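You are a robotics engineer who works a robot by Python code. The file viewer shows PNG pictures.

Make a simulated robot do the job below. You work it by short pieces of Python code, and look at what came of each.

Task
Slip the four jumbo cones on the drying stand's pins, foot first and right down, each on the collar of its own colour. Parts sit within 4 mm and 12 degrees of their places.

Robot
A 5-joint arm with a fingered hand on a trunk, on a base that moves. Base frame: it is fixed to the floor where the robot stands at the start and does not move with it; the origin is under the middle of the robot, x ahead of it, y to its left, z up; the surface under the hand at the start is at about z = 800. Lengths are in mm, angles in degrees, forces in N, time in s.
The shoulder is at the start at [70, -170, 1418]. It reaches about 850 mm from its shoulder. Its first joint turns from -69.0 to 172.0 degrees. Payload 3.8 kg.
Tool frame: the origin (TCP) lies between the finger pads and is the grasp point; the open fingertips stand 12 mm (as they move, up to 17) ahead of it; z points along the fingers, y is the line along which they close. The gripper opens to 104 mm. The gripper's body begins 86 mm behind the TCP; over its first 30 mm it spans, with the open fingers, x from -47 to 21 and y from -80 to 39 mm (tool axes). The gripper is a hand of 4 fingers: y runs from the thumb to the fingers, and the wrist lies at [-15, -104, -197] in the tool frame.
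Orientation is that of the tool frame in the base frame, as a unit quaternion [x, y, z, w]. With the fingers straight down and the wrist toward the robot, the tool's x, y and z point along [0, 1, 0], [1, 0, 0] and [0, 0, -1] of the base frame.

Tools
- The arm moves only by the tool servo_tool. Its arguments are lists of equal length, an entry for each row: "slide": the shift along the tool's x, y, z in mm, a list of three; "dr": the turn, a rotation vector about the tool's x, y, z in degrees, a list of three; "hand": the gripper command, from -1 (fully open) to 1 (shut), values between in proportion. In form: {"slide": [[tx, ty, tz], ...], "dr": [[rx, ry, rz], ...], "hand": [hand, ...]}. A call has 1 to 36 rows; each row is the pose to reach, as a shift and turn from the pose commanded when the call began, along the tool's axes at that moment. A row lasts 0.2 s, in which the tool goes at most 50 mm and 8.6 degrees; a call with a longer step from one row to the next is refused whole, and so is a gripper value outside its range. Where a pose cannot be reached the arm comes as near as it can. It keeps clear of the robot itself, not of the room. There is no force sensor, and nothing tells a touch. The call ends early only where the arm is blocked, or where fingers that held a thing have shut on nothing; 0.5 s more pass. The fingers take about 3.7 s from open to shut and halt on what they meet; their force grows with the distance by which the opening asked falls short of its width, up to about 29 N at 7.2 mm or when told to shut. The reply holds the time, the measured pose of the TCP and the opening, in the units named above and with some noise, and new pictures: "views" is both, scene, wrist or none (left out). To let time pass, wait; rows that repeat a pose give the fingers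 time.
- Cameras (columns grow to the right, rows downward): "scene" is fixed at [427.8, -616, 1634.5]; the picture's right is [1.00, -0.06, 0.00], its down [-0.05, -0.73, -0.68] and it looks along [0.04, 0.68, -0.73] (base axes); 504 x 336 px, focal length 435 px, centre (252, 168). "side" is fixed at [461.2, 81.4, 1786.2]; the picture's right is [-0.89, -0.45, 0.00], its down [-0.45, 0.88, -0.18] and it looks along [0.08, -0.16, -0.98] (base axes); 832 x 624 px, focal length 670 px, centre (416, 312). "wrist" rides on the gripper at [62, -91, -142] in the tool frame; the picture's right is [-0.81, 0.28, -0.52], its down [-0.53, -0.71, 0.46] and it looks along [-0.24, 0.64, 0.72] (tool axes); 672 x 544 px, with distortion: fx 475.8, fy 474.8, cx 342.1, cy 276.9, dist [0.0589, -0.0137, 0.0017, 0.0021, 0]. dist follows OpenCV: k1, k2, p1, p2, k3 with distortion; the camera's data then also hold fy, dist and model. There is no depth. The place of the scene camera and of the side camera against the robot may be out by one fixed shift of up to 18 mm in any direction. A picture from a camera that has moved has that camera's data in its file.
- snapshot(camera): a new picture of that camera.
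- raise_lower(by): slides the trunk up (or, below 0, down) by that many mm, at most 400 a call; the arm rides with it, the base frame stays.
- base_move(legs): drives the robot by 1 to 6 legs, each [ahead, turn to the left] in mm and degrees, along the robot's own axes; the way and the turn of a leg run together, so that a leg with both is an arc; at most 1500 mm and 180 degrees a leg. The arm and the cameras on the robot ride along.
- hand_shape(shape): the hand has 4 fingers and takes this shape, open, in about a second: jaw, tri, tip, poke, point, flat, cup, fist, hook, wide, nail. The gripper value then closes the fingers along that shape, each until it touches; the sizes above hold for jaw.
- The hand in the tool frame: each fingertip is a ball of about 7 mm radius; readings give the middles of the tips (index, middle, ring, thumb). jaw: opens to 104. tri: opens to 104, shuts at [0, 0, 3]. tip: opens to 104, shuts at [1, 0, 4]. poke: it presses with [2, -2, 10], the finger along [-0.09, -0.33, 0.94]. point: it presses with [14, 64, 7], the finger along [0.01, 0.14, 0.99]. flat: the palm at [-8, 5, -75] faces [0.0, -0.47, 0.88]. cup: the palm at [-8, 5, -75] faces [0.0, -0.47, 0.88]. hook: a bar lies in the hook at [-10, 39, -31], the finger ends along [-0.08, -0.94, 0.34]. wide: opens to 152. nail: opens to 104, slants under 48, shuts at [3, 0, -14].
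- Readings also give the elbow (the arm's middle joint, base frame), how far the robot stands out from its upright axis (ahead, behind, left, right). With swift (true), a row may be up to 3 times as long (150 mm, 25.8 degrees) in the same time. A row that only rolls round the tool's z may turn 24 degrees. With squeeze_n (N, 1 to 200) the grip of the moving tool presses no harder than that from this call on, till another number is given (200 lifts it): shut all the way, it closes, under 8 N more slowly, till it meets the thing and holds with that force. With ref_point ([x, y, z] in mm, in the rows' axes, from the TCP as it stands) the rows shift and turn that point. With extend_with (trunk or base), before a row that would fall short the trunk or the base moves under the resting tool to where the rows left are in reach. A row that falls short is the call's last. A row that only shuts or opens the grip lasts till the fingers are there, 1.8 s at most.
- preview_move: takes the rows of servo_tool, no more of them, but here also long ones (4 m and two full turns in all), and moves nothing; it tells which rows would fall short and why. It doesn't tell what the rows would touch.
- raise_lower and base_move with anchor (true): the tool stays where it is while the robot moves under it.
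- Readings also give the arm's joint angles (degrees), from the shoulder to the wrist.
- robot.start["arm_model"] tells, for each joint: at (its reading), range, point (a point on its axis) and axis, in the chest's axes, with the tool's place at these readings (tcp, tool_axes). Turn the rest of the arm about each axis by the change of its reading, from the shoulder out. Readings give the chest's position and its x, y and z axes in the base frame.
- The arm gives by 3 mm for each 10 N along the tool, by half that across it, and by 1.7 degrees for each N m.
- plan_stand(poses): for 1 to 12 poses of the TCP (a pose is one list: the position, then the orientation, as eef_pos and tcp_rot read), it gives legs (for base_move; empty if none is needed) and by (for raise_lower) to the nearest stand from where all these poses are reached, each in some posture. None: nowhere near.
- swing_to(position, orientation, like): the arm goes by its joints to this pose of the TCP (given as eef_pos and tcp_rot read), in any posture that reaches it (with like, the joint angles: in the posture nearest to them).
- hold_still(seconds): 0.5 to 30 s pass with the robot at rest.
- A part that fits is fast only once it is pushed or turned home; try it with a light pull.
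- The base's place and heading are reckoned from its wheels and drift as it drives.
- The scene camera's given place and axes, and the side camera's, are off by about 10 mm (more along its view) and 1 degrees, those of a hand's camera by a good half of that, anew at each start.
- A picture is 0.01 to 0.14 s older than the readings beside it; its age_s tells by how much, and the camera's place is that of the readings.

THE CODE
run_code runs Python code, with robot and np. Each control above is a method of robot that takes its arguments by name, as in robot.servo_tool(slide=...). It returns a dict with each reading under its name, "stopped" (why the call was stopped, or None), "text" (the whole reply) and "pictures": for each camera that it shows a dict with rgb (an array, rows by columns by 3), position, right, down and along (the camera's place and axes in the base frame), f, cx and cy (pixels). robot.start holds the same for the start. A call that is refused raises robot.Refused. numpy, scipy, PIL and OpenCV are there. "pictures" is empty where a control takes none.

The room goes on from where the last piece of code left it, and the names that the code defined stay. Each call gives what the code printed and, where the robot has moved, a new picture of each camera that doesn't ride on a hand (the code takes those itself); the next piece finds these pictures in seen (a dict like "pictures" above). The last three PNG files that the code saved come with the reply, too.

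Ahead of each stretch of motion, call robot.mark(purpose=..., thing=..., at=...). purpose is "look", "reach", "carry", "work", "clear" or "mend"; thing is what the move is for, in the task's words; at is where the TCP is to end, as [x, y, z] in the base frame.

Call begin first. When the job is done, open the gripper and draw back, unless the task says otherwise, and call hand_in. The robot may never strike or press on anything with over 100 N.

Request:
begin()

```text
The code runs in /workdir/runs/start0.
t: 0.0
eef_pos: [437.1, -442.2, 1027.9]
tcp_rot: [0.708, 0.706, -0.001, 0.0]
width: 103.6
shape: jaw
fingertips: [[6.4, 57.3, 3.8], [-10.9, 59.3, 4.0], [-27.5, 59.0, 0.7], [0.4, -58.3, 1.6]]
joint angles: [-53.0, 108.2, 0.0, 103.6, 0.0, -13.6, 108.2]
elbow: [173.5, -491.0, 1458.8]
trunk travel left (down, up): [-871.0, 69.0]
robot x, y, heading: [-0.6, 1.1, 0.1]
stands out: [514.0, 272.0, 309.0, 561.0]
chest position: [-0.0, -0.1, 1418.0]
chest axes: [[1.0, 0.0, 0.0], [0.0, 1.0, 0.0003], [0.0, -0.0003, 1.0]]
at 0 s; pictures: scene, side
```

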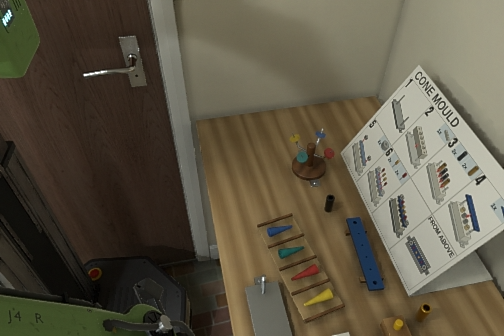

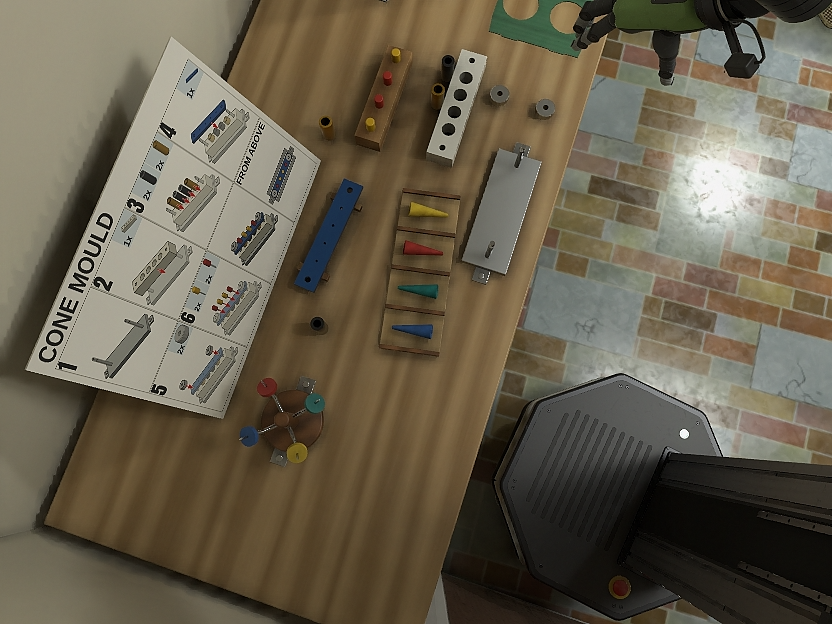

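```python
import pprint
from PIL import Image
s=robot.start
for k,v in s.items():
    if k!='pictures': print(k, ':', v)
for k,p in s['pictures'].items():
    print(k,{a:b for a,b in p.items() if a!='rgb'},p['rgb'].shape)
def crop(rgb,box,sc,name):
    im=Image.fromarray(rgb).crop(box); im=im.resize((im.width*sc,im.height*sc),Image.BICUBIC); im.save(name); return im
crop(s['pictures']['side']['rgb'],(220,360,345,485),8,'a.png')
crop(s['pictures']['side']['rgb'],(360,175,480,365),6,'b.png')
crop(s['pictures']['scene']['rgb'],(275,115,355,195),12,'c.png')
```

```text
stopped : None
text : t: 0.0
eef_pos: [437.1, -442.2, 1027.9]
tcp_rot: [0.708, 0.706, -0.001, 0.0]
width: 103.6
shape: jaw
fingertips: [[6.4, 57.3, 3.8], [-10.9, 59.3, 4.0], [-27.5, 59.0, 0.7], [0.4, -58.3, 1.6]]
joint angles: [-53.0, 108.2, 0.0, 103.6, 0.0, -13.6, 108.2]
elbow: [173.5, -491.0, 1458.8]
trunk travel left (down, up): [-871.0, 69.0]
robot x, y, heading: [-0.6, 1.1, 0.1]
stands out: [514.0, 272.0, 309.0, 561.0]
chest position: [-0.0, -0.1, 1418.0]
chest axes: [[1.0, 0.0, 0.0], [0.0, 1.0, 0.0003], [0.0, -0.0003, 1.0]]
t : 0.0
eef_pos : [437.1, -442.2, 1027.9]
tcp_rot : [0.708, 0.706, -0.001, 0.0]
width : 103.6
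shape : jaw
fingertips : [[6.4, 57.3, 3.8], [-10.9, 59.3, 4.0], [-27.5, 59.0, 0.7], [0.4, -58.3, 1.6]]
joint angles : [-53.0, 108.2, 0.0, 103.6, 0.0, -13.6, 108.2]
elbow : [173.5, -491.0, 1458.8]
trunk travel left (down, up) : [-871.0, 69.0]
robot x, y, heading : [-0.6, 1.1, 0.1]
stands out : [514.0, 272.0, 309.0, 561.0]
chest position : [-0.0, -0.1, 1418.0]
chest axes : [[1.0, 0.0, 0.0], [0.0, 1.0, 0.0003], [0.0, -0.0003, 1.0]]
arm_model : {'at': [-53.0, 108.15, 0.0, 103.57, 0.0, -13.56, 108.15], 'range': [[-66.0, 170.0], [-23.0, 147.0], [0.0, 0.0], [2.0, 144.0], [0.0, 0.0], [-115.0, 115.0], [-172.0, 172.0]], 'point': [[69.9, -100.0, 0.1], [69.9, -169.2, 0.1], [95.3, -266.0, 19.2], [172.3, -491.8, 40.2], [231.4, -499.0, -34.4], [332.9, -456.0, -192.5], [366.0, -456.1, -236.4]], 'axis': [[0.0, -1.0, 0.0003], [-0.6019, 0.0002, 0.7986], [0.0, 0.0, 0.0], [0.7588, 0.3117, 0.5718], [0.0, 0.0, 0.0], [0.7588, 0.3117, 0.5718], [0.6019, -0.0001, -0.7986]], 'slides': [False, False, False, False, False, False, False], 'tcp': [437.4, -441.1, -389.7], 'tool_axes': [[-0.0001, 1.0, -0.0002], [1.0, 0.0001, 0.0], [0.0, -0.0002, -1.0]]}
scene {'position': array([ 427.8, -616. , 1634.5]), 'right': array([ 0.9979, -0.0644,  0.    ]), 'down': array([-0.0472, -0.731 , -0.6808]), 'along': array([ 0.0438,  0.6794, -0.7325]), 'f': 435.0, 'cx': 252.0, 'cy': 168.0, 'age_s': 0.017} (336, 504, 3)
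wrist {'position': array([ 348. , -380.7, 1169.9]), 'right': array([ 0.2755, -0.8107,  0.5166]), 'down': array([-0.7131, -0.5327, -0.4557]), 'along': array([ 0.6447, -0.2429, -0.7249]), 'f': 475.8, 'cx': 342.1, 'cy': 276.9, 'fy': 474.8, 'dist': array([ 0.0589, -0.0137,  0.0017,  0.0021,  0.    ]), 'model': 'radial', 'age_s': 0.047} (544, 672, 3)
side {'position': array([ 461.2,   81.4, 1786.2]), 'right': array([-0.8916, -0.4527,  0.    ]), 'down': array([-0.4451,  0.8766, -0.1831]), 'along': array([ 0.0829, -0.1633, -0.9831]), 'f': 669.6, 'cx': 416.0, 'cy': 312.0, 'age_s': 0.047} (624, 832, 3)
at 0 s; pictures: a.png, b.png, c.png
```

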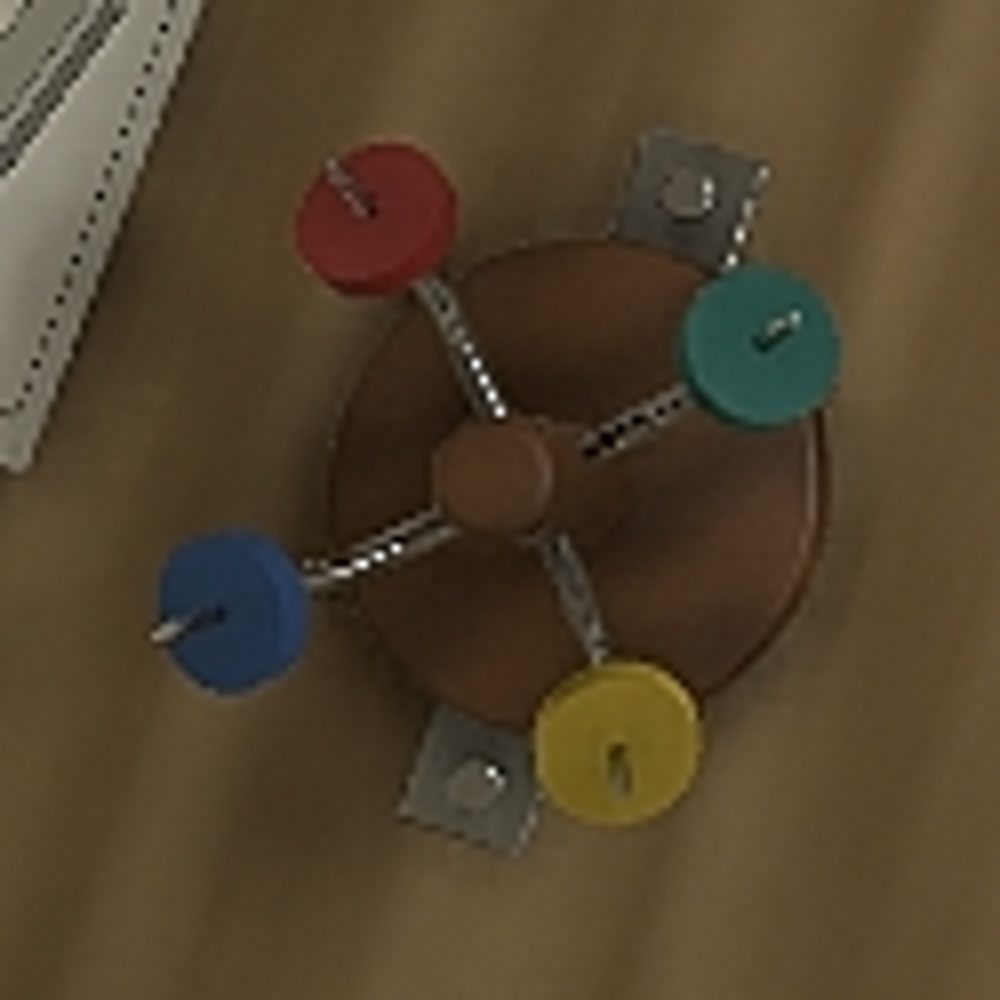

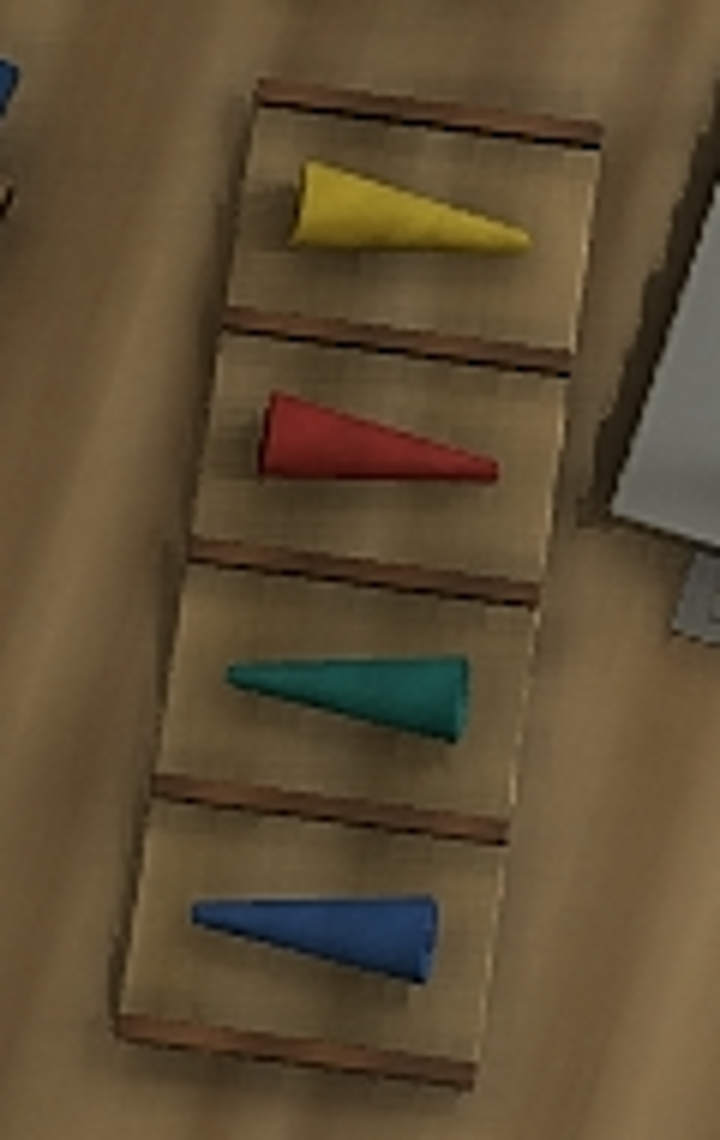

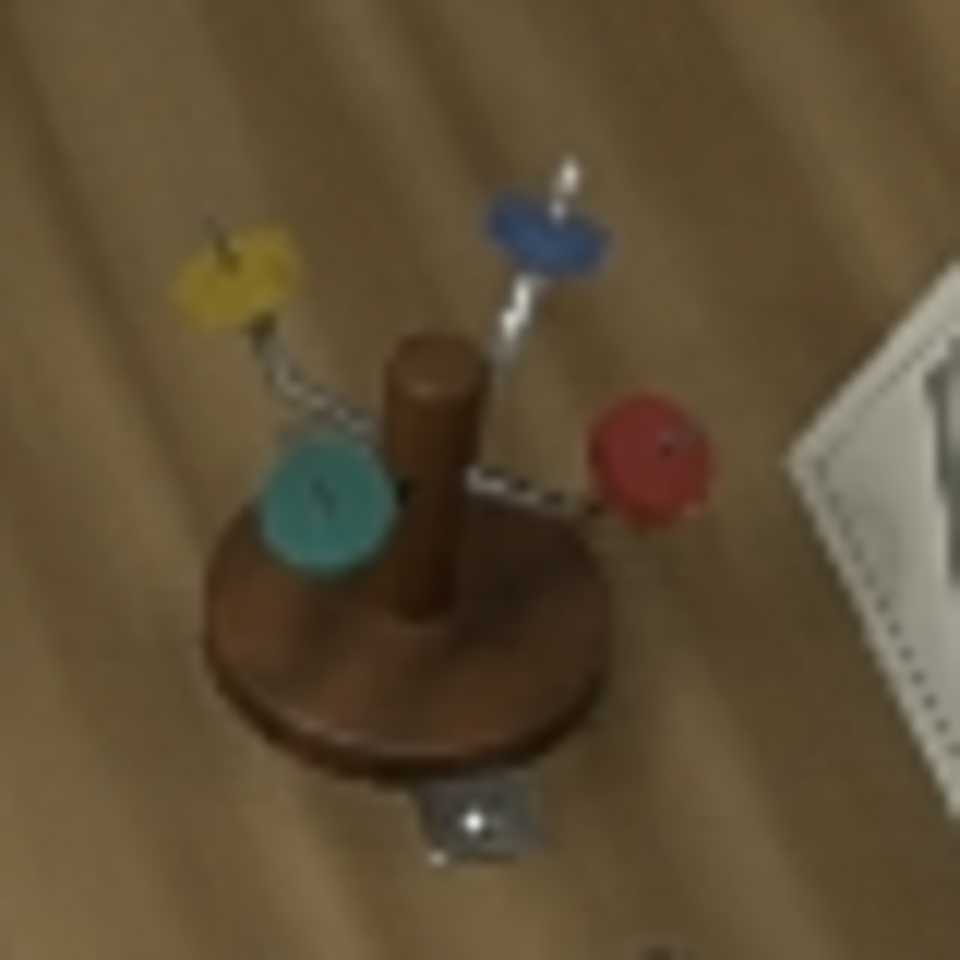

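```python
import cv2
def snap(cam,n=1):
    acc=None
    for i in range(n):
        r=robot.snapshot(camera=cam); p=r['pictures'][cam]
        acc=p['rgb'].astype(float) if acc is None else acc+p['rgb']
    p=dict(p); p['avg']=acc/n; p['rgb']=np.clip(acc/n+.5,0,255).astype(np.uint8); p['r']={k:v for k,v in r.items() if k!='pictures'}
    return p
S0=snap('side',8); C0=snap('scene',8); W0=snap('wrist',4)
print(W0['r']['text'])
crop(W0['rgb'],(0,0,672,544),2,'a.png')
crop(S0['rgb'],(0,0,832,624),2,'b.png')
crop(C0['rgb'],(0,0,504,336),3,'c.png')
```

```text
taken
at 0 s; pictures: a.png, b.png, c.png
```

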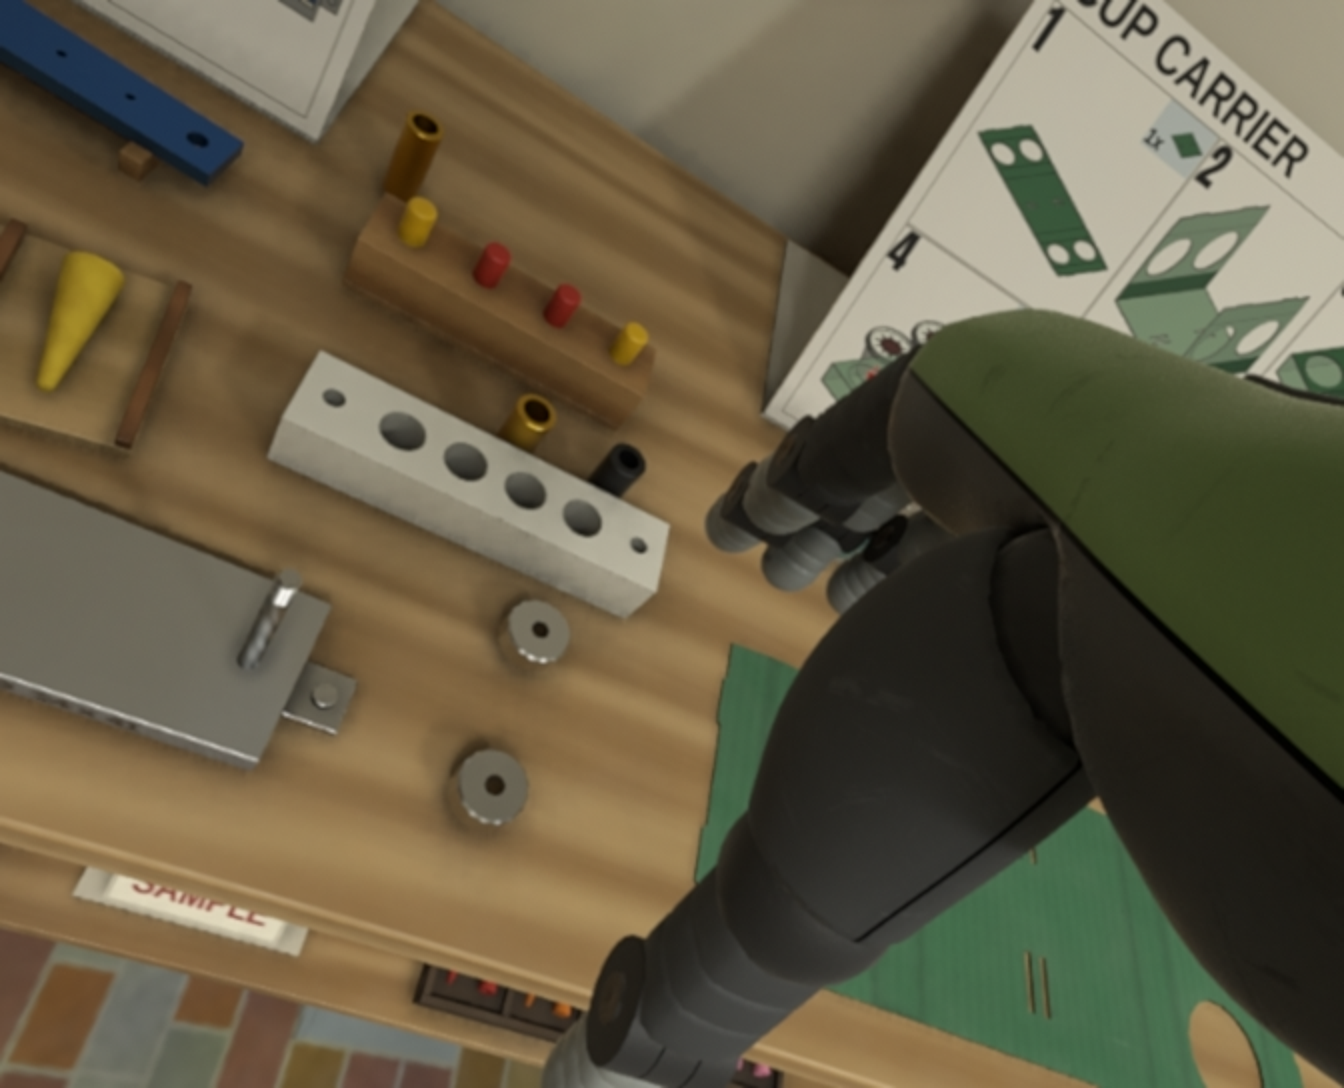

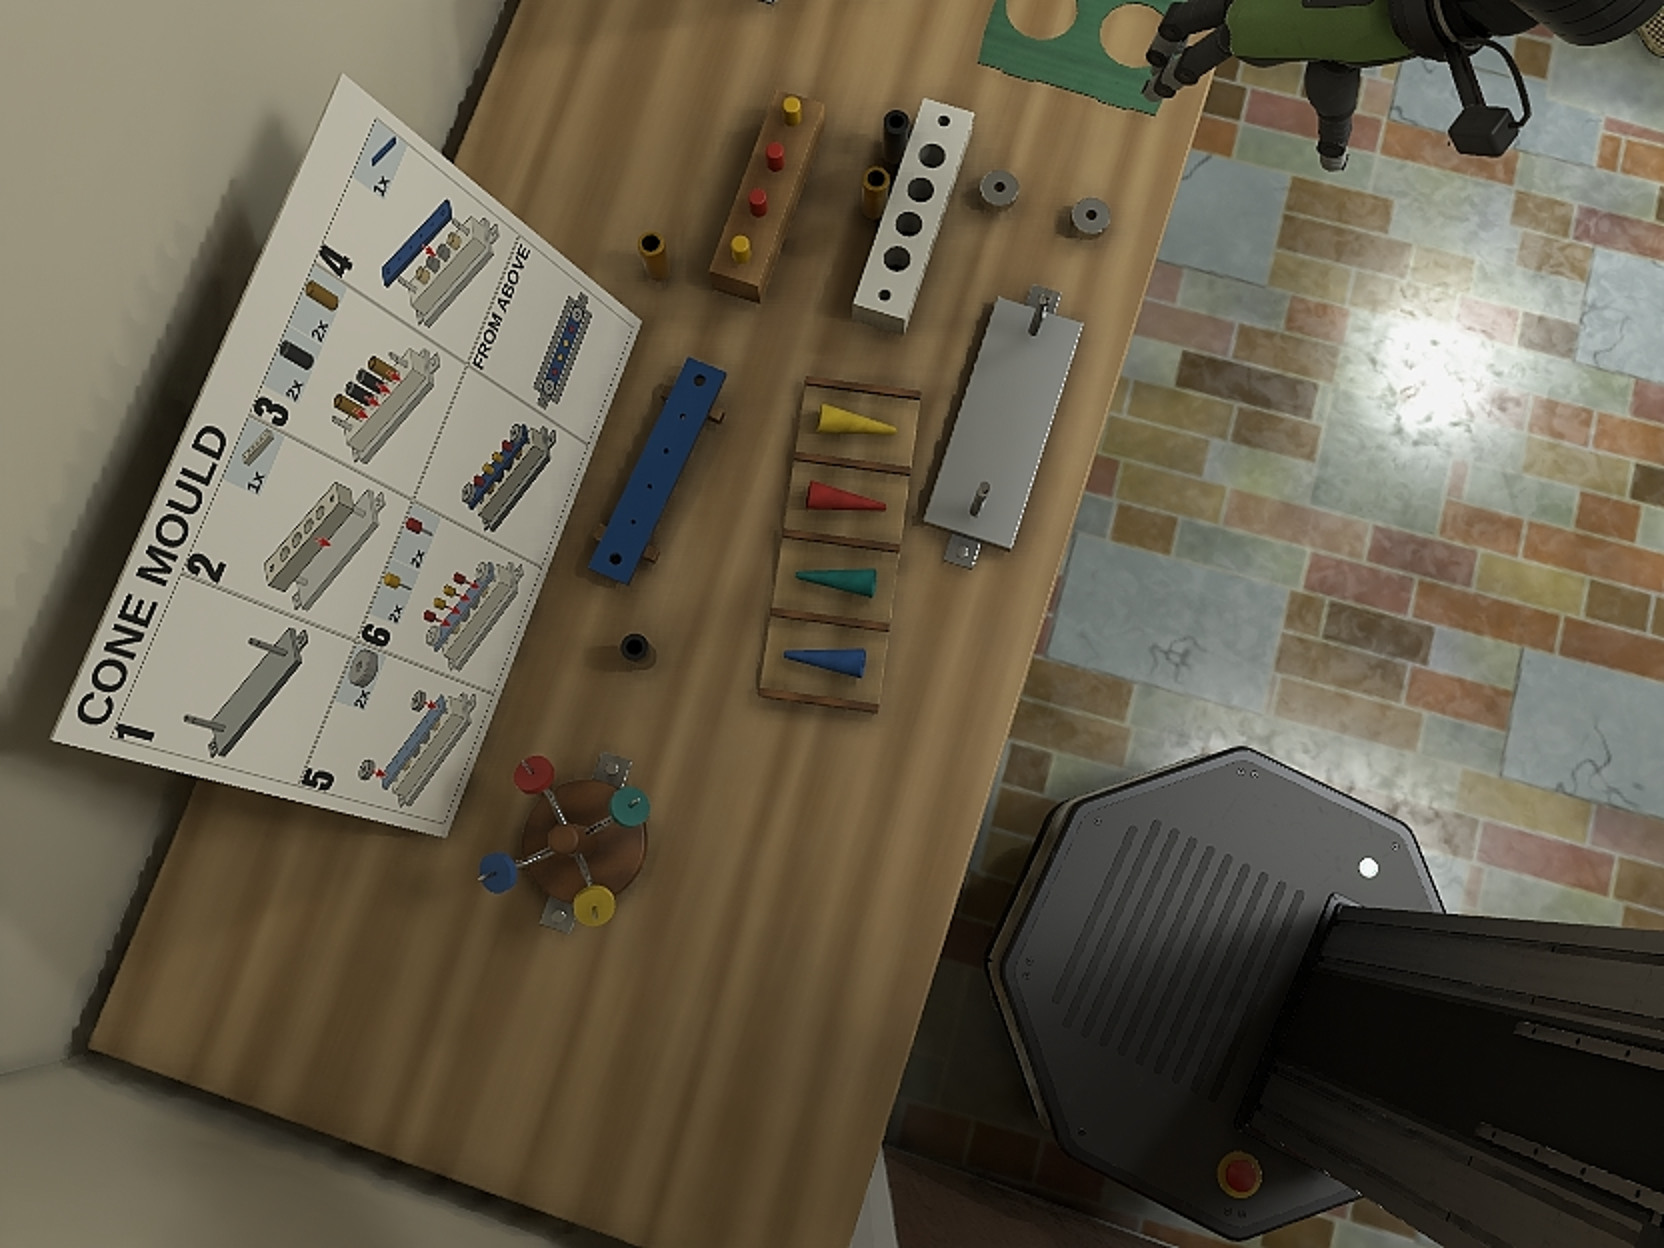

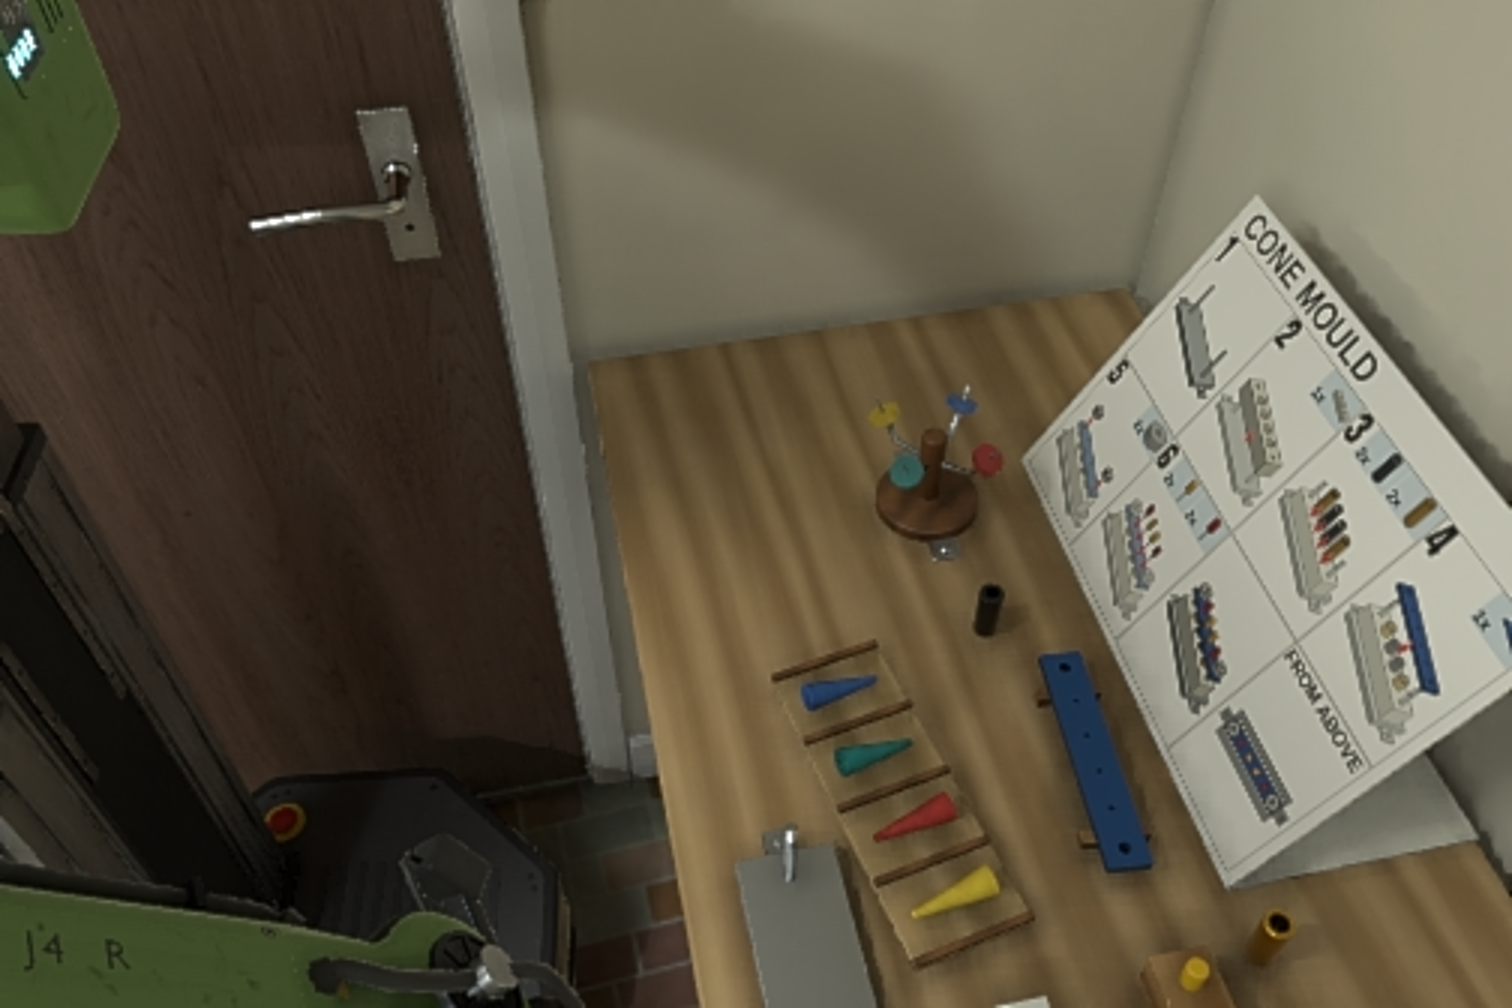

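```python
from scipy.spatial.transform import Rotation as Rot
from scipy.optimize import least_squares
np.set_printoptions(precision=2,suppress=True,linewidth=160)
def camR(p):
    M=np.array([p['right'],p['down'],p['along']]).T
    u,_,vt=np.linalg.svd(M); return u@vt
def K_(p): return np.array([[p['f'],0,p['cx']],[0,p.get('fy',p['f']),p['cy']],[0,0,1.]])
def ray(p,uv):
    d=np.asarray(p.get('dist',np.zeros(5)),float)
    n=cv2.undistortPoints(np.array([[uv]],float),K_(p),d)[0,0]
    v=camR(p)@np.array([n[0],n[1],1]); return np.array(p['position'],float),v/np.linalg.norm(v)
def proj(p,X):
    X=np.atleast_2d(X).astype(float); Xc=(X-p['position'])@camR(p)
    d=np.asarray(p.get('dist',np.zeros(5)),float)
    x=Xc[:,0]/Xc[:,2];y=Xc[:,1]/Xc[:,2];r2=x*x+y*y;k=1+d[0]*r2+d[1]*r2*r2
    xd=x*k+2*d[2]*x*y+d[3]*(r2+2*x*x); yd=y*k+d[2]*(r2+2*y*y)+2*d[3]*x*y
    return np.c_[p['f']*xd+p['cx'],p.get('fy',p['f'])*yd+p['cy']]
def tri(obs):
    A=np.zeros((3,3));b=np.zeros(3)
    rs=[ray(p,uv) for p,uv in obs]
    for o,v in rs:
        M=np.eye(3)-np.outer(v,v);A+=M;b+=M@o
    X=np.linalg.solve(A,b)
    return X,[float(np.round(np.linalg.norm(np.cross(X-o,v)),1)) for o,v in rs]
def onz(p,uv,z):
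    o,v=ray(p,uv); return o+v*(z-o[2])/v[2]
# (side x2, scene x3, wrist x2)
pts={
'ytip':((896,430),(912,915),(45,388)),
'yfoot':((820,418),(995,880),(96,262)),
'rtip':((886,507),(876,838),None),
'rfoot':((809,495),(952,806),None),
'ttip':((796,575),(912,743),None),
'tfoot':((875,583),(839,763),None),
'btip':((784,654),(877,680),None),
'bfoot':((864,663),(805,697),None),
'redc':((533,772),(987,458),None),
'tealc':((630,807),(907,470),None),
'bluec':((496,873),(962,404),None),
'yelc':((594,907),(884,414),None),
'post':((563,839),(934,437),None),
'blk':((634,647),(992,594),None),
'hole1':((699,380),(1125,848),(198,140)),
'hole2':((615,559),(1065,667),None),
'brass':((651,243),(1278,923),(424,125)),
'ypeg':((740,245),(1197,968),(421,208)),
'sign_bl':((446,837),(1023,459),None),
'sign_br':((642,321),(1228,887),(317,141)),
'sign_tl':((51,739),(1257,195),None),
'sign_tr':((343,73),None,None),
'tcorner':((89,1047),(1128,289),None),
'bolt':((612,768),(943,550),None),
'bolt2':((962,551),(778,838),None),
'stud':((984,486),(790,828),None),
'tray1':((806,378),(1032,915),(190,286)),
'tray2':((921,392),(918,962),(130,446)),
'tray3':((878,711),(772,676),None),
'tray4':((759,695),(876,641),None),
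'nut1':((999,187),None,(540,629)),
'nut2':((1091,215),None,(495,785)),
'bolt3':((1044,298),None,(324,695)),
}
for k,(a,b,c) in pts.items():
    obs=[]
    if a: obs.append((S0,np.array(a)/2))
    if b: obs.append((C0,np.array(b)/3))
    if len(obs)==2: print(k,'SC',*tri(obs))
    if c: print(k,'   SW',*tri([obs[0],(W0,np.array(c)/2)]))
```

```text
ytip SC [ 561.72 -234.38  815.96] [5.7, 5.7]
ytip    SW [ 567.78 -238.62  801.89] [1.5, 1.5]
yfoot SC [ 618.42 -215.43  820.59] [3.9, 3.9]
yfoot    SW [ 623.4  -218.23  812.34] [0.4, 0.4]
rtip SC [ 543.27 -177.12  816.28] [4.0, 4.0]
rfoot SC [ 598.65 -158.18  820.55] [3.6, 3.6]
ttip SC [ 579.85 -100.74  813.39] [4.0, 4.0]
tfoot SC [ 523.77 -119.99  822.83] [4.3, 4.3]
btip SC [560.84 -43.8  814.04] [3.6, 3.6]
bfoot SC [504.29 -62.93 824.38] [4.2, 4.2]
redc SC [664.96 112.64 890.89] [3.9, 3.9]
tealc SC [597.65 103.62 890.31] [2.7, 2.7]
bluec SC [656.21 181.79 886.47] [2.9, 2.9]
yelc SC [588.1  171.53 888.43] [2.5, 2.5]
post SC [626.64 142.3  887.9 ] [3.6, 3.6]
blk SC [653.76   4.7  851.18] [3.7, 3.7]
hole1 SC [ 711.81 -199.38  824.02] [5.1, 5.1]
hole1    SW [ 719.31 -202.91  810.63] [1.7, 1.7]
hole2 SC [703.   -48.77 825.43] [3.6, 3.6]
brass SC [ 786.76 -270.39  850.57] [5.8, 5.8]
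brass    SW [ 795.71 -274.47  838.5 ] [2.1, 2.1]
ypeg SC [ 725.38 -297.62  854.77] [5.8, 5.8]
ypeg    SW [ 733.39 -301.82  844.03] [1.6, 1.6]
sign_bl SC [718.04 183.87 814.47] [1.5, 1.5]
sign_br SC [ 777.83 -225.67  810.87] [4.4, 4.4]
sign_br    SW [ 786.05 -229.89  795.47] [1.9, 1.9]
sign_tl SC [ 865.99  208.39 1066.24] [2.0, 2.0]
tcorner SC [873.44 424.01 808.49] [1.7, 1.7]
bolt SC [633.85  86.91 809.67] [4.1, 4.1]
bolt2 SC [ 476.7  -172.63  815.86] [5.0, 5.0]
stud SC [ 481.55 -203.43  884.77] [5.4, 5.4]
tray1 SC [ 641.03 -239.83  816.95] [5.8, 5.8]
tray1    SW [ 648.76 -244.64  802.  ] [1.4, 1.4]
tray2 SC [ 558.95 -268.48  820.64] [4.5, 4.5]
tray2    SW [ 564.1  -274.52  802.42] [1.6, 1.6]
tray3 SC [480.65 -37.17 816.98] [3.3, 3.3]
tray4 SC [563.73  -8.41 815.97] [2.9, 2.9]
nut1    SW [ 583.91 -451.73  809.84] [1.7, 1.7]
nut2    SW [ 509.12 -462.8   810.75] [1.4, 1.4]
bolt3    SW [ 512.56 -387.93  801.07] [1.6, 1.6]
at 0 s; pictures: none, as the robot has not moved
```

```python
AM=robot.start['arm_model']
JI=[0,1,3,5,6]
AT=np.array(AM['at'])[JI]; RNG=np.array(AM['range'])[JI]; PT=np.array(AM['point'])[JI]; AX=np.array(AM['axis'])[JI]; AX/=np.linalg.norm(AX,axis=1)[:,None]
TCP0=np.array(AM['tcp']); R0=np.array(AM['tool_axes']).T
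def rod(a,t):
    c,s=np.cos(t),np.sin(t);x,y,z=a;C=1-c
    return np.array([[c+x*x*C,x*y*C-z*s,x*z*C+y*s],[y*x*C+z*s,c+y*y*C,y*z*C-x*s],[z*x*C-y*s,z*y*C+x*s,c+z*z*C]])
def fk(q,base=(0,0,0),full=False):
    # q: 5 joints + chest height
    R=rod((0,0,1),np.radians(base[2])); t=np.array([base[0],base[1],q[5]],float)
    P=[];A=[]
    for i in range(5):
        P.append(R@PT[i]+t);A.append(R@AX[i])
        Ri=rod(AX[i],np.radians(q[i]-AT[i])); t=t+R@(PT[i]-Ri@PT[i]); R=R@Ri
    p=R@TCP0+t; Rt=R@R0
    if full: return p,Rt,np.array(P),np.array(A)
    return p,Rt
def jac(q,base=(0,0,0)):
    p,R,P,A=fk(q,base,True); J=np.zeros((6,6))
    J[:3,:5]=(np.cross(A,p-P)*np.pi/180).T; J[3:,:5]=A.T*np.pi/180*200; J[2,5]=1
    return p,R,J
LO=np.r_[RNG[:,0],547];HI=np.r_[RNG[:,1],1487]
def rv(R):
    return cv2.Rodrigues(R)[0].ravel()
def ik(p,R,q0,base=(0,0,0),it=40,lim=True):
    q=np.array(q0,float)
    for i in range(it):
        pp,RR,J=jac(q,base); e=np.r_[p-pp,rv(R@RR.T)*200]
        if np.linalg.norm(e)<0.02: break
        W=np.array([1,1,1,1,1,5.]);JW=J*W
        dq=np.linalg.solve(JW.T@JW+1e-3*np.eye(6),JW.T@e); m=np.abs(dq).max()
        if m>20:dq*=20/m
        q+=dq*W
        if lim:q=np.clip(q,LO,HI)
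    return q,np.linalg.norm(e)
qs=np.r_[AT,1418]
for q in ([0,0,0,0,0,0],[0,0,90,0,0,0],[0,90,0,0,0,0]):
    p,R,P,A=fk(q,full=True);print(q,p,'\n',R.T,'\n',np.c_[P,A])
for sl in ([0,0,-100],[0,0,150],[200,0,0],[0,150,0],[400,100,0]):
    r=robot.preview_move(slide=[sl],dr=[[0,0,0]],hand=[-1]); 
    p,R=fk(qs); print(sl,r['text'],ik(p+R@np.array(sl),R,qs))
```

```text
[0, 0, 0, 0, 0, 0] [  34.72 -154.5  -843.27] 
 [[-0.   1.  -0. ]
 [ 0.8 -0.  -0.6]
 [-0.6 -0.  -0.8]] 
 [[  69.9  -100.      0.1     0.     -1.      0.  ]
 [  69.92 -169.2     0.11   -1.     -0.     -0.  ]
 [  99.62 -169.39 -339.42    0.     -1.      0.  ]
 [  70.06 -169.45 -622.88    0.     -1.      0.  ]
 [  69.97 -169.46 -677.86    0.     -0.     -1.  ]]
[0, 0, 90, 0, 0, 0] [ 603.46 -154.31 -404.33] 
 [[-0.   1.  -0. ]
 [ 0.6  0.   0.8]
 [ 0.8 -0.  -0.6]] 
 [[  69.9  -100.      0.1     0.     -1.      0.  ]
 [  69.92 -169.2     0.11   -1.     -0.     -0.  ]
 [  99.62 -169.39 -339.42    0.     -1.      0.  ]
 [ 383.08 -169.35 -368.98    0.     -1.      0.  ]
 [ 438.06 -169.33 -369.08    1.      0.      0.  ]]
[0, 90, 0, 0, 0, 0] [   34.68 -1012.57   -14.6 ] 
 [[ 0.  -0.  -1. ]
 [ 0.8 -0.6  0. ]
 [-0.6 -0.8  0. ]] 
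 [[  69.9  -100.      0.1     0.     -1.      0.  ]
 [  69.92 -169.2     0.11   -1.     -0.     -0.  ]
 [  99.6  -508.73    0.3    -0.      0.      1.  ]
 [  70.03 -792.19    0.36   -0.      0.      1.  ]
 [  69.94 -847.17    0.36   -0.     -1.      0.  ]]
[0, 0, -100] would fall short: row 1 (row 1: the arm can't take that pose from this posture; short by 100.0 mm and 0.0 degrees; no clear posture reaches the last pose from here; with extend_with the robot looks for a place from which the rows are in reach)
fingertips at the last pose, as now bent (base frame): [[495.0, -435.0, 1125.0], [496.0, -452.0, 1124.0], [496.0, -469.0, 1128.0], [378.0, -441.0, 1126.0]] (array([ -53.  ,  108.15,  103.57,  -13.56,  108.15, 1487.  ]), np.float64(30.995655102819992))
[0, 0, 150] would fall short: row 1 (row 1: the arm can't take that pose from this posture; short by 149.0 mm and 0.0 degrees; the last pose is in reach with the trunk moved by -150.0 mm; with extend_with the robot looks for a place from which the rows are in reach)
fingertips at the last pose, as now bent (base frame): [[495.0, -435.0, 875.0], [496.0, -452.0, 874.0], [496.0, -469.0, 878.0], [378.0, -441.0, 876.0]] (array([ -53.  ,  108.15,  103.56,  -13.55,  108.15, 1268.01]), np.float64(0.002449353357543193))
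[200, 0, 0] would fall short: row 1 (row 1: the arm can't take that pose from this posture; short by 188.0 mm and 0.0 degrees; no clear posture reaches the last pose from here; it does with the tool turned by [0.0, -30.0, 0.0] degrees about the base axes; with extend_with the robot looks for a place from which the rows are in reach)
fingertips at the last pose, as now bent (base frame): [[495.0, -235.0, 1025.0], [496.0, -252.0, 1024.0], [496.0, -269.0, 1028.0], [378.0, -241.0, 1026.0]] (array([ -52.99,  147.  ,  134.2 ,  -44.18,  147.84, 1344.58]), np.float64(3.4761404763407713))
[0, 150, 0] would fall short: row 1 (row 1: the arm can't take that pose from this posture; short by 149.0 mm and 0.0 degrees; no clear posture reaches the last pose from here; with extend_with the robot looks for a place from which the rows are in reach)
fingertips at the last pose, as now bent (base frame): [[645.0, -435.0, 1025.0], [646.0, -452.0, 1024.0], [646.0, -469.0, 1028.0], [528.0, -441.0, 1026.0]] (array([ -53.  ,  134.88,   82.73,    7.29,  134.88, 1298.6 ]), np.float64(5.27471553434753e-05))
[400, 100, 0] would fall short: row 1 (row 1: the arm can't take that pose from this posture; short by 407.0 mm and 0.0 degrees; no clear posture reaches the last pose from here; with extend_with the robot looks for a place from which the rows are in reach)
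fingertips at the last pose, as now bent (base frame): [[595.0, -35.0, 1025.0], [596.0, -52.0, 1024.0], [596.0, -69.0, 1028.0], [478.0, -41.0, 1026.0]] (array([   8.58,  147.  ,  131.61,    1.02,  172.  , 1024.82]), np.float64(188.01484737124292))
at 0 s; pictures: scene, side
```

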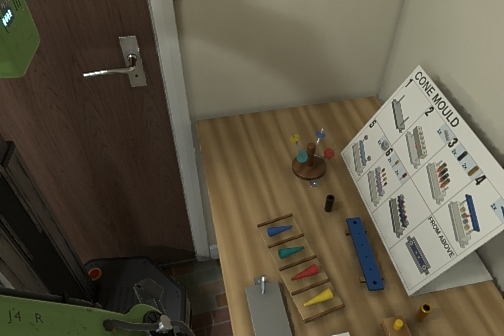

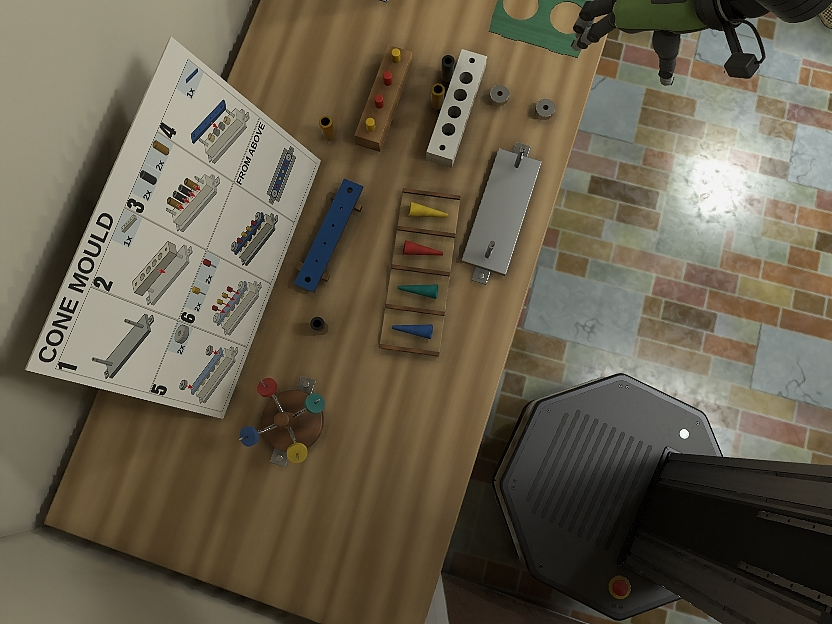

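```python
for d in (1,2,3,5,10,20,40,-5,-10,-20,-40):
    r=robot.preview_move(slide=[[0,0,d]],dr=[[0,0,0]],hand=[-1]); print(d,r['text'].split('\n')[0])
print({k:v for k,v in r.items() if k not in('text','pictures')})
# rows on the arm's own manifold
p0,Rr0=fk(qs)
q1=np.array([-10,60,90,-10,60,1418.])
sl=[];dr=[]
for t in np.linspace(0,1,13)[1:]:
    p,R=fk(qs+(q1-qs)*t); sl.append((Rr0.T@(p-p0)).tolist()); dr.append(np.degrees(rv(Rr0.T@R)).tolist())
r=robot.preview_move(slide=sl,dr=dr,hand=[-1]*12);print(r['text'],fk(q1))
print([m for m in dir(robot) if not m.startswith('_')])
```

```text
1 every row is in reach
2 every row is in reach
3 every row is in reach
5 would fall short: row 1 (row 1: the arm can't take that pose from this posture; short by 4.0 mm and 0.0 degrees; no clear posture reaches the last pose from here; with extend_with the robot looks for a place from which the rows are in reach)
10 would fall short: row 1 (row 1: the arm can't take that pose from this posture; short by 9.0 mm and 0.0 degrees; no clear posture reaches the last pose from here; with extend_with the robot looks for a place from which the rows are in reach)
20 would fall short: row 1 (row 1: the arm can't take that pose from this posture; short by 19.0 mm and 0.0 degrees; no clear posture reaches the last pose from here; with extend_with the robot looks for a place from which the rows are in reach)
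40 would fall short: row 1 (row 1: the arm can't take that pose from this posture; short by 39.0 mm and 0.0 degrees; no clear posture reaches the last pose from here; with extend_with the robot looks for a place from which the rows are in reach)
-5 would fall short: row 1 (row 1: the arm can't take that pose from this posture; short by 4.0 mm and 0.0 degrees; no clear posture reaches the last pose from here; it does with the tool turned by [11.0, -11.0, 0.0] degrees about the base axes; with extend_with the robot looks for a place from which the rows are in reach)
-10 would fall short: row 1 (row 1: the arm can't take that pose from this posture; short by 10.0 mm and 0.0 degrees; no clear posture reaches the last pose from here; with extend_with the robot looks for a place from which the rows are in reach)
-20 would fall short: row 1 (row 1: the arm can't take that pose from this posture; short by 20.0 mm and 0.0 degrees; no clear posture reaches the last pose from here; it does with the tool turned by [-11.0, -11.0, 0.0] degrees about the base axes; with extend_with the robot looks for a place from which the rows are in reach)
-40 would fall short: row 1 (row 1: the arm can't take that pose from this posture; short by 40.0 mm and 0.0 degrees; no clear posture reaches the last pose from here; it does with the base -200.0 mm ahead and 0.0 to the left and the trunk moved by -150.0; with extend_with the robot looks for a place from which the rows are in reach)
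{'stopped': None, 'would fall short': "row 1 (row 1: the arm can't take that pose from this posture; short by 40.0 mm and 0.0 degrees; no clear posture reaches the last pose from here; it does with the base -200.0 mm ahead and 0.0 to the left and the trunk moved by -150.0; with extend_with the robot looks for a place from which the rows are in reach)", 'fingertips at the last pose, as now bent (base frame)': [[495.0, -435.0, 1065.0], [496.0, -452.0, 1064.0], [496.0, -469.0, 1068.0], [378.0, -441.0, 1066.0]]}
every row is in reach
fingertips at the last pose, as now bent (base frame): [[598.0, -507.0, 1124.0], [597.0, -524.0, 1125.0], [592.0, -541.0, 1128.0], [505.0, -502.0, 1053.0]] (array([ 549.77, -507.11, 1091.03]), array([[ 0.15,  0.78,  0.61],
       [ 0.99, -0.1 , -0.12],
       [-0.03,  0.62, -0.79]]))
['Refused', 'start']
at 0 s; pictures: scene, side
```

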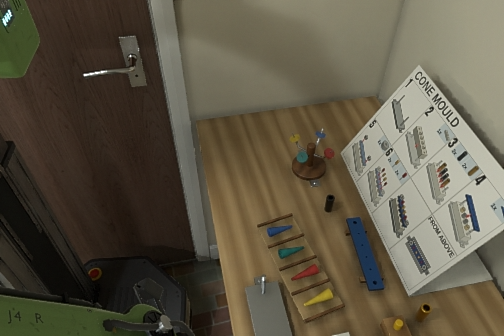

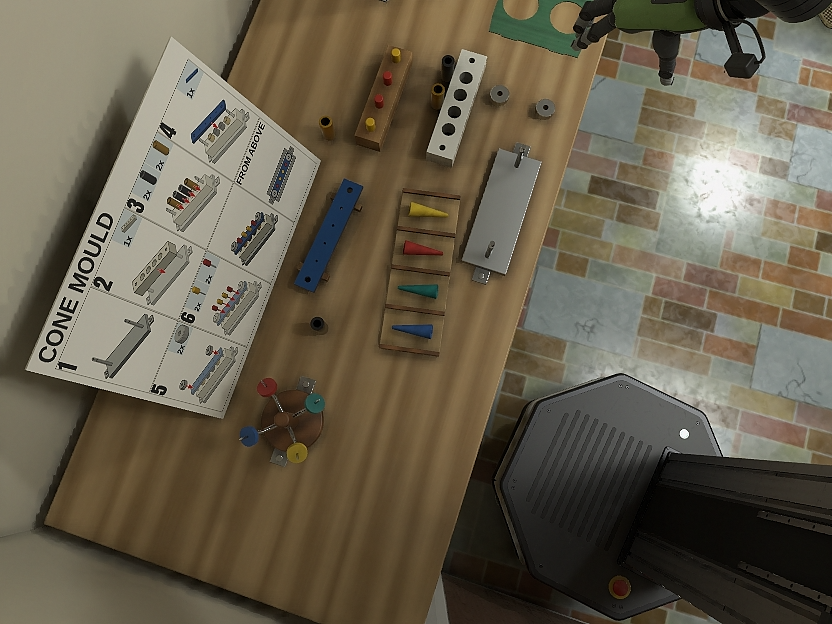

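```python
def U(v): v=np.array(v,float); return v/np.linalg.norm(v)
# closed-form-ish IK incl. trunk: scan over chest height
_,_,P00,A00=fk([0]*6,full=True); p00,R00=fk([0]*6)
WR=R00.T@(P00[3]-p00); RA=R00.T@A00[4]
SH=np.array([69.92,-169.3]); E0=np.array([29.7,-339.5]); F0=np.array([-29.56,-283.46])
L1=np.linalg.norm(E0);L2=np.linalg.norm(F0); a1=np.arctan2(E0[0],-E0[1]); a2=np.arctan2(F0[0],-F0[1])
HS=np.arange(800,1488,8.)
def ikall(p,R,base=(0,0,0)):
    Rb=rod((0,0,1),np.radians(base[2])); w=Rb.T@(p+R@WR-np.array([base[0],base[1],0])); Rl=Rb.T@R; a=Rl@RA
    d=np.c_[np.full(len(HS),w[0]-SH[0]),np.full(len(HS),w[1]-SH[1]),w[2]-HS]; D=np.linalg.norm(d,axis=1)
    c=(D*D-L1*L1-L2*L2)/(2*L1*L2); ok=np.abs(c)<1; b=np.arccos(np.clip(c,-1,1)); q4=b+a1-a2
    g=a1+np.arctan2(L2*np.sin(b),L1+L2*np.cos(b))
    n=np.cross(d,a); n/=np.linalg.norm(n,axis=1)[:,None]+1e-9; dn=d/D[:,None]; out=[]
    for sg in (1,-1):
        m=n*sg; t=np.cross(m,dn)
        u=dn*np.cos(g)[:,None]-t*np.sin(g)[:,None]; f=np.cross(m,u); e=f[:,1]
        for i in np.nonzero(ok[:-1]&ok[1:]&(e[:-1]*e[1:]<0))[0]:
            q1=np.degrees(np.arctan2(f[i,2],f[i,0])); dwn=np.array([f[i,2],0,-f[i,0]])
            q2=np.degrees(np.arctan2(-u[i,1],u[i]@dwn))
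            q6=np.degrees(np.arctan2(a@f[i],a@u[i])-q4[i]); q6=(q6+180)%360-180
            x0=-m[i]; q7=np.degrees(np.arctan2(np.cross(x0,Rl[:,0])@a,x0@Rl[:,0]))
            q=np.array([q1,q2,np.degrees(q4[i]),q6,q7,HS[i]])
            if np.all(q>LO-8) and np.all(q<HI+8):
                q,er=ik(p,R,q,base,it=10)
                if er<.1: out.append(q)
    return out
print(ikall(*fk(qs)))
CONE={'yellow':((624,-218,810),(567,-238,802)),'red':((604,-161,810),(548,-180,802)),'teal':((528,-123,810),(585,-103,802)),'blue':((509,-66,810),(566,-46,802))}
def graspR(foot,tip,sg,al,be=0):
    h=np.array(tip,float)-foot;h[2]=0;h=U(h); z=np.array([0,0,-1.]); x=sg*h; R=np.c_[x,np.cross(z,x),z]
    return rod(x,np.radians(be))@R@rod((0,1,0),np.radians(-sg*al))
for hd in (0,30,60):
  for c,(f,t) in CONE.items():
    f=np.array(f,float);t=np.array(t,float);p=f+U(t-f)*20
    for sg in (1,-1):
        for al in (10,30,45,60):
            for q in ikall(p,graspR(f,t,sg,al),(0,0,hd)): print(hd,c,sg,al,q.round())
for uv in [(1243,745),(1410,820),(1055,803),(985,962),(1063,1145),(1238,1238)]: print('base',onz(S0,np.array(uv)/2,250),onz(S0,np.array(uv)/2,150))
for uv in [(1210,90),(1050,610),(885,1135),(850,1245)]: print('edge',onz(S0,np.array(uv)/2,800))
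for uv in [(590,780),(480,800),(650,778)]: print('door',onz(C0,np.array(uv)/3,0))
print(tri([(S0,np.array((1240,1175))/2),(C0,np.array((284,820))/3)]),onz(C0,np.array((590,362))/3,805))
```

```text
[array([ -53.  ,  108.15,  103.57,  -13.56,  108.15, 1418.01])]
30 yellow 1 10 [ -56.  112.   71.   57.   40. 1148.]
30 yellow 1 30 [ -49.   97.   80.   42.   19. 1181.]
30 yellow 1 45 [ -43.   85.   82.   37.    2. 1196.]
30 yellow 1 60 [ -37.   72.   79.   40.  -15. 1207.]
30 yellow -1 10 [  -0.   38.   94.  -92.  105. 1276.]
30 yellow -1 30 [ -14.   48.  109.  -83.  129. 1226.]
30 yellow -1 45 [ -28.   67.  122.  -81.  158. 1143.]
30 red 1 10 [ -54.  114.   83.   45.   43. 1157.]
30 red 1 30 [ -48.   99.   92.   29.   21. 1185.]
30 red 1 45 [ -43.   84.   94.   24.    3. 1197.]
30 red 1 60 [ -38.   70.   92.   27.  -17. 1209.]
30 red -1 30 [  -6.   45.  125. -105.  122. 1140.]
30 red -1 45 [ -13.   57.  134. -101.  142. 1079.]
30 red -1 60 [ -23.   78.  142. -100.  171. 1006.]
30 teal -1 10 [ -55.  127.   84.   57.   64. 1114.]
30 teal -1 30 [-38. 137.  66. 102.  92. 862.]
30 teal -1 30 [-49. 135.  70.  90.  84. 969.]
30 blue -1 10 [ -46.  132.   94.   52.   72. 1066.]
60 yellow 1 10 [ -64.   74.   47.   66.   26. 1265.]
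60 yellow 1 30 [ -51.   60.   43.   60.    5. 1320.]
60 yellow 1 45 [ -39.   50.   30.   67.  -12. 1346.]
60 red 1 10 [ -64.   74.   60.   52.   27. 1298.]
60 red 1 30 [ -52.   59.   57.   46.    4. 1350.]
60 red 1 45 [ -39.   47.   43.   54.  -15. 1385.]
60 teal 1 60 [  23.   40.   24. -114.   69. 1303.]
base [ 106.26 -261.33  250.  ] [  83.16 -283.64  150.  ]
base [ -97.19 -269.05  250.  ] [-133.54 -291.86  150.  ]
base [ 270.51 -103.85  250.  ] [ 258.1  -115.91  150.  ]
base [265.23  90.71 250.  ] [252.47  91.31 150.  ]
base [105.6  226.59 250.  ] [ 82.45 236.05 150.  ]
base [-102.41  227.33  250.  ] [-139.1   236.83  150.  ]
edge [ 470.62 -612.78  800.  ]
edge [ 403.31 -166.    800.  ]
edge [346.73 224.96 800.  ]
edge [336.1  300.35 800.  ]
door [254.18 377.92   0.  ]
door [ 99.87 355.59   0.  ]
door [339.78 375.67   0.  ]
(array([-60.28, 164.78, 301.7 ]), [0.1, 0.1]) [329.55 350.44 805.  ]
at 0 s; pictures: none, as the robot has not moved
```

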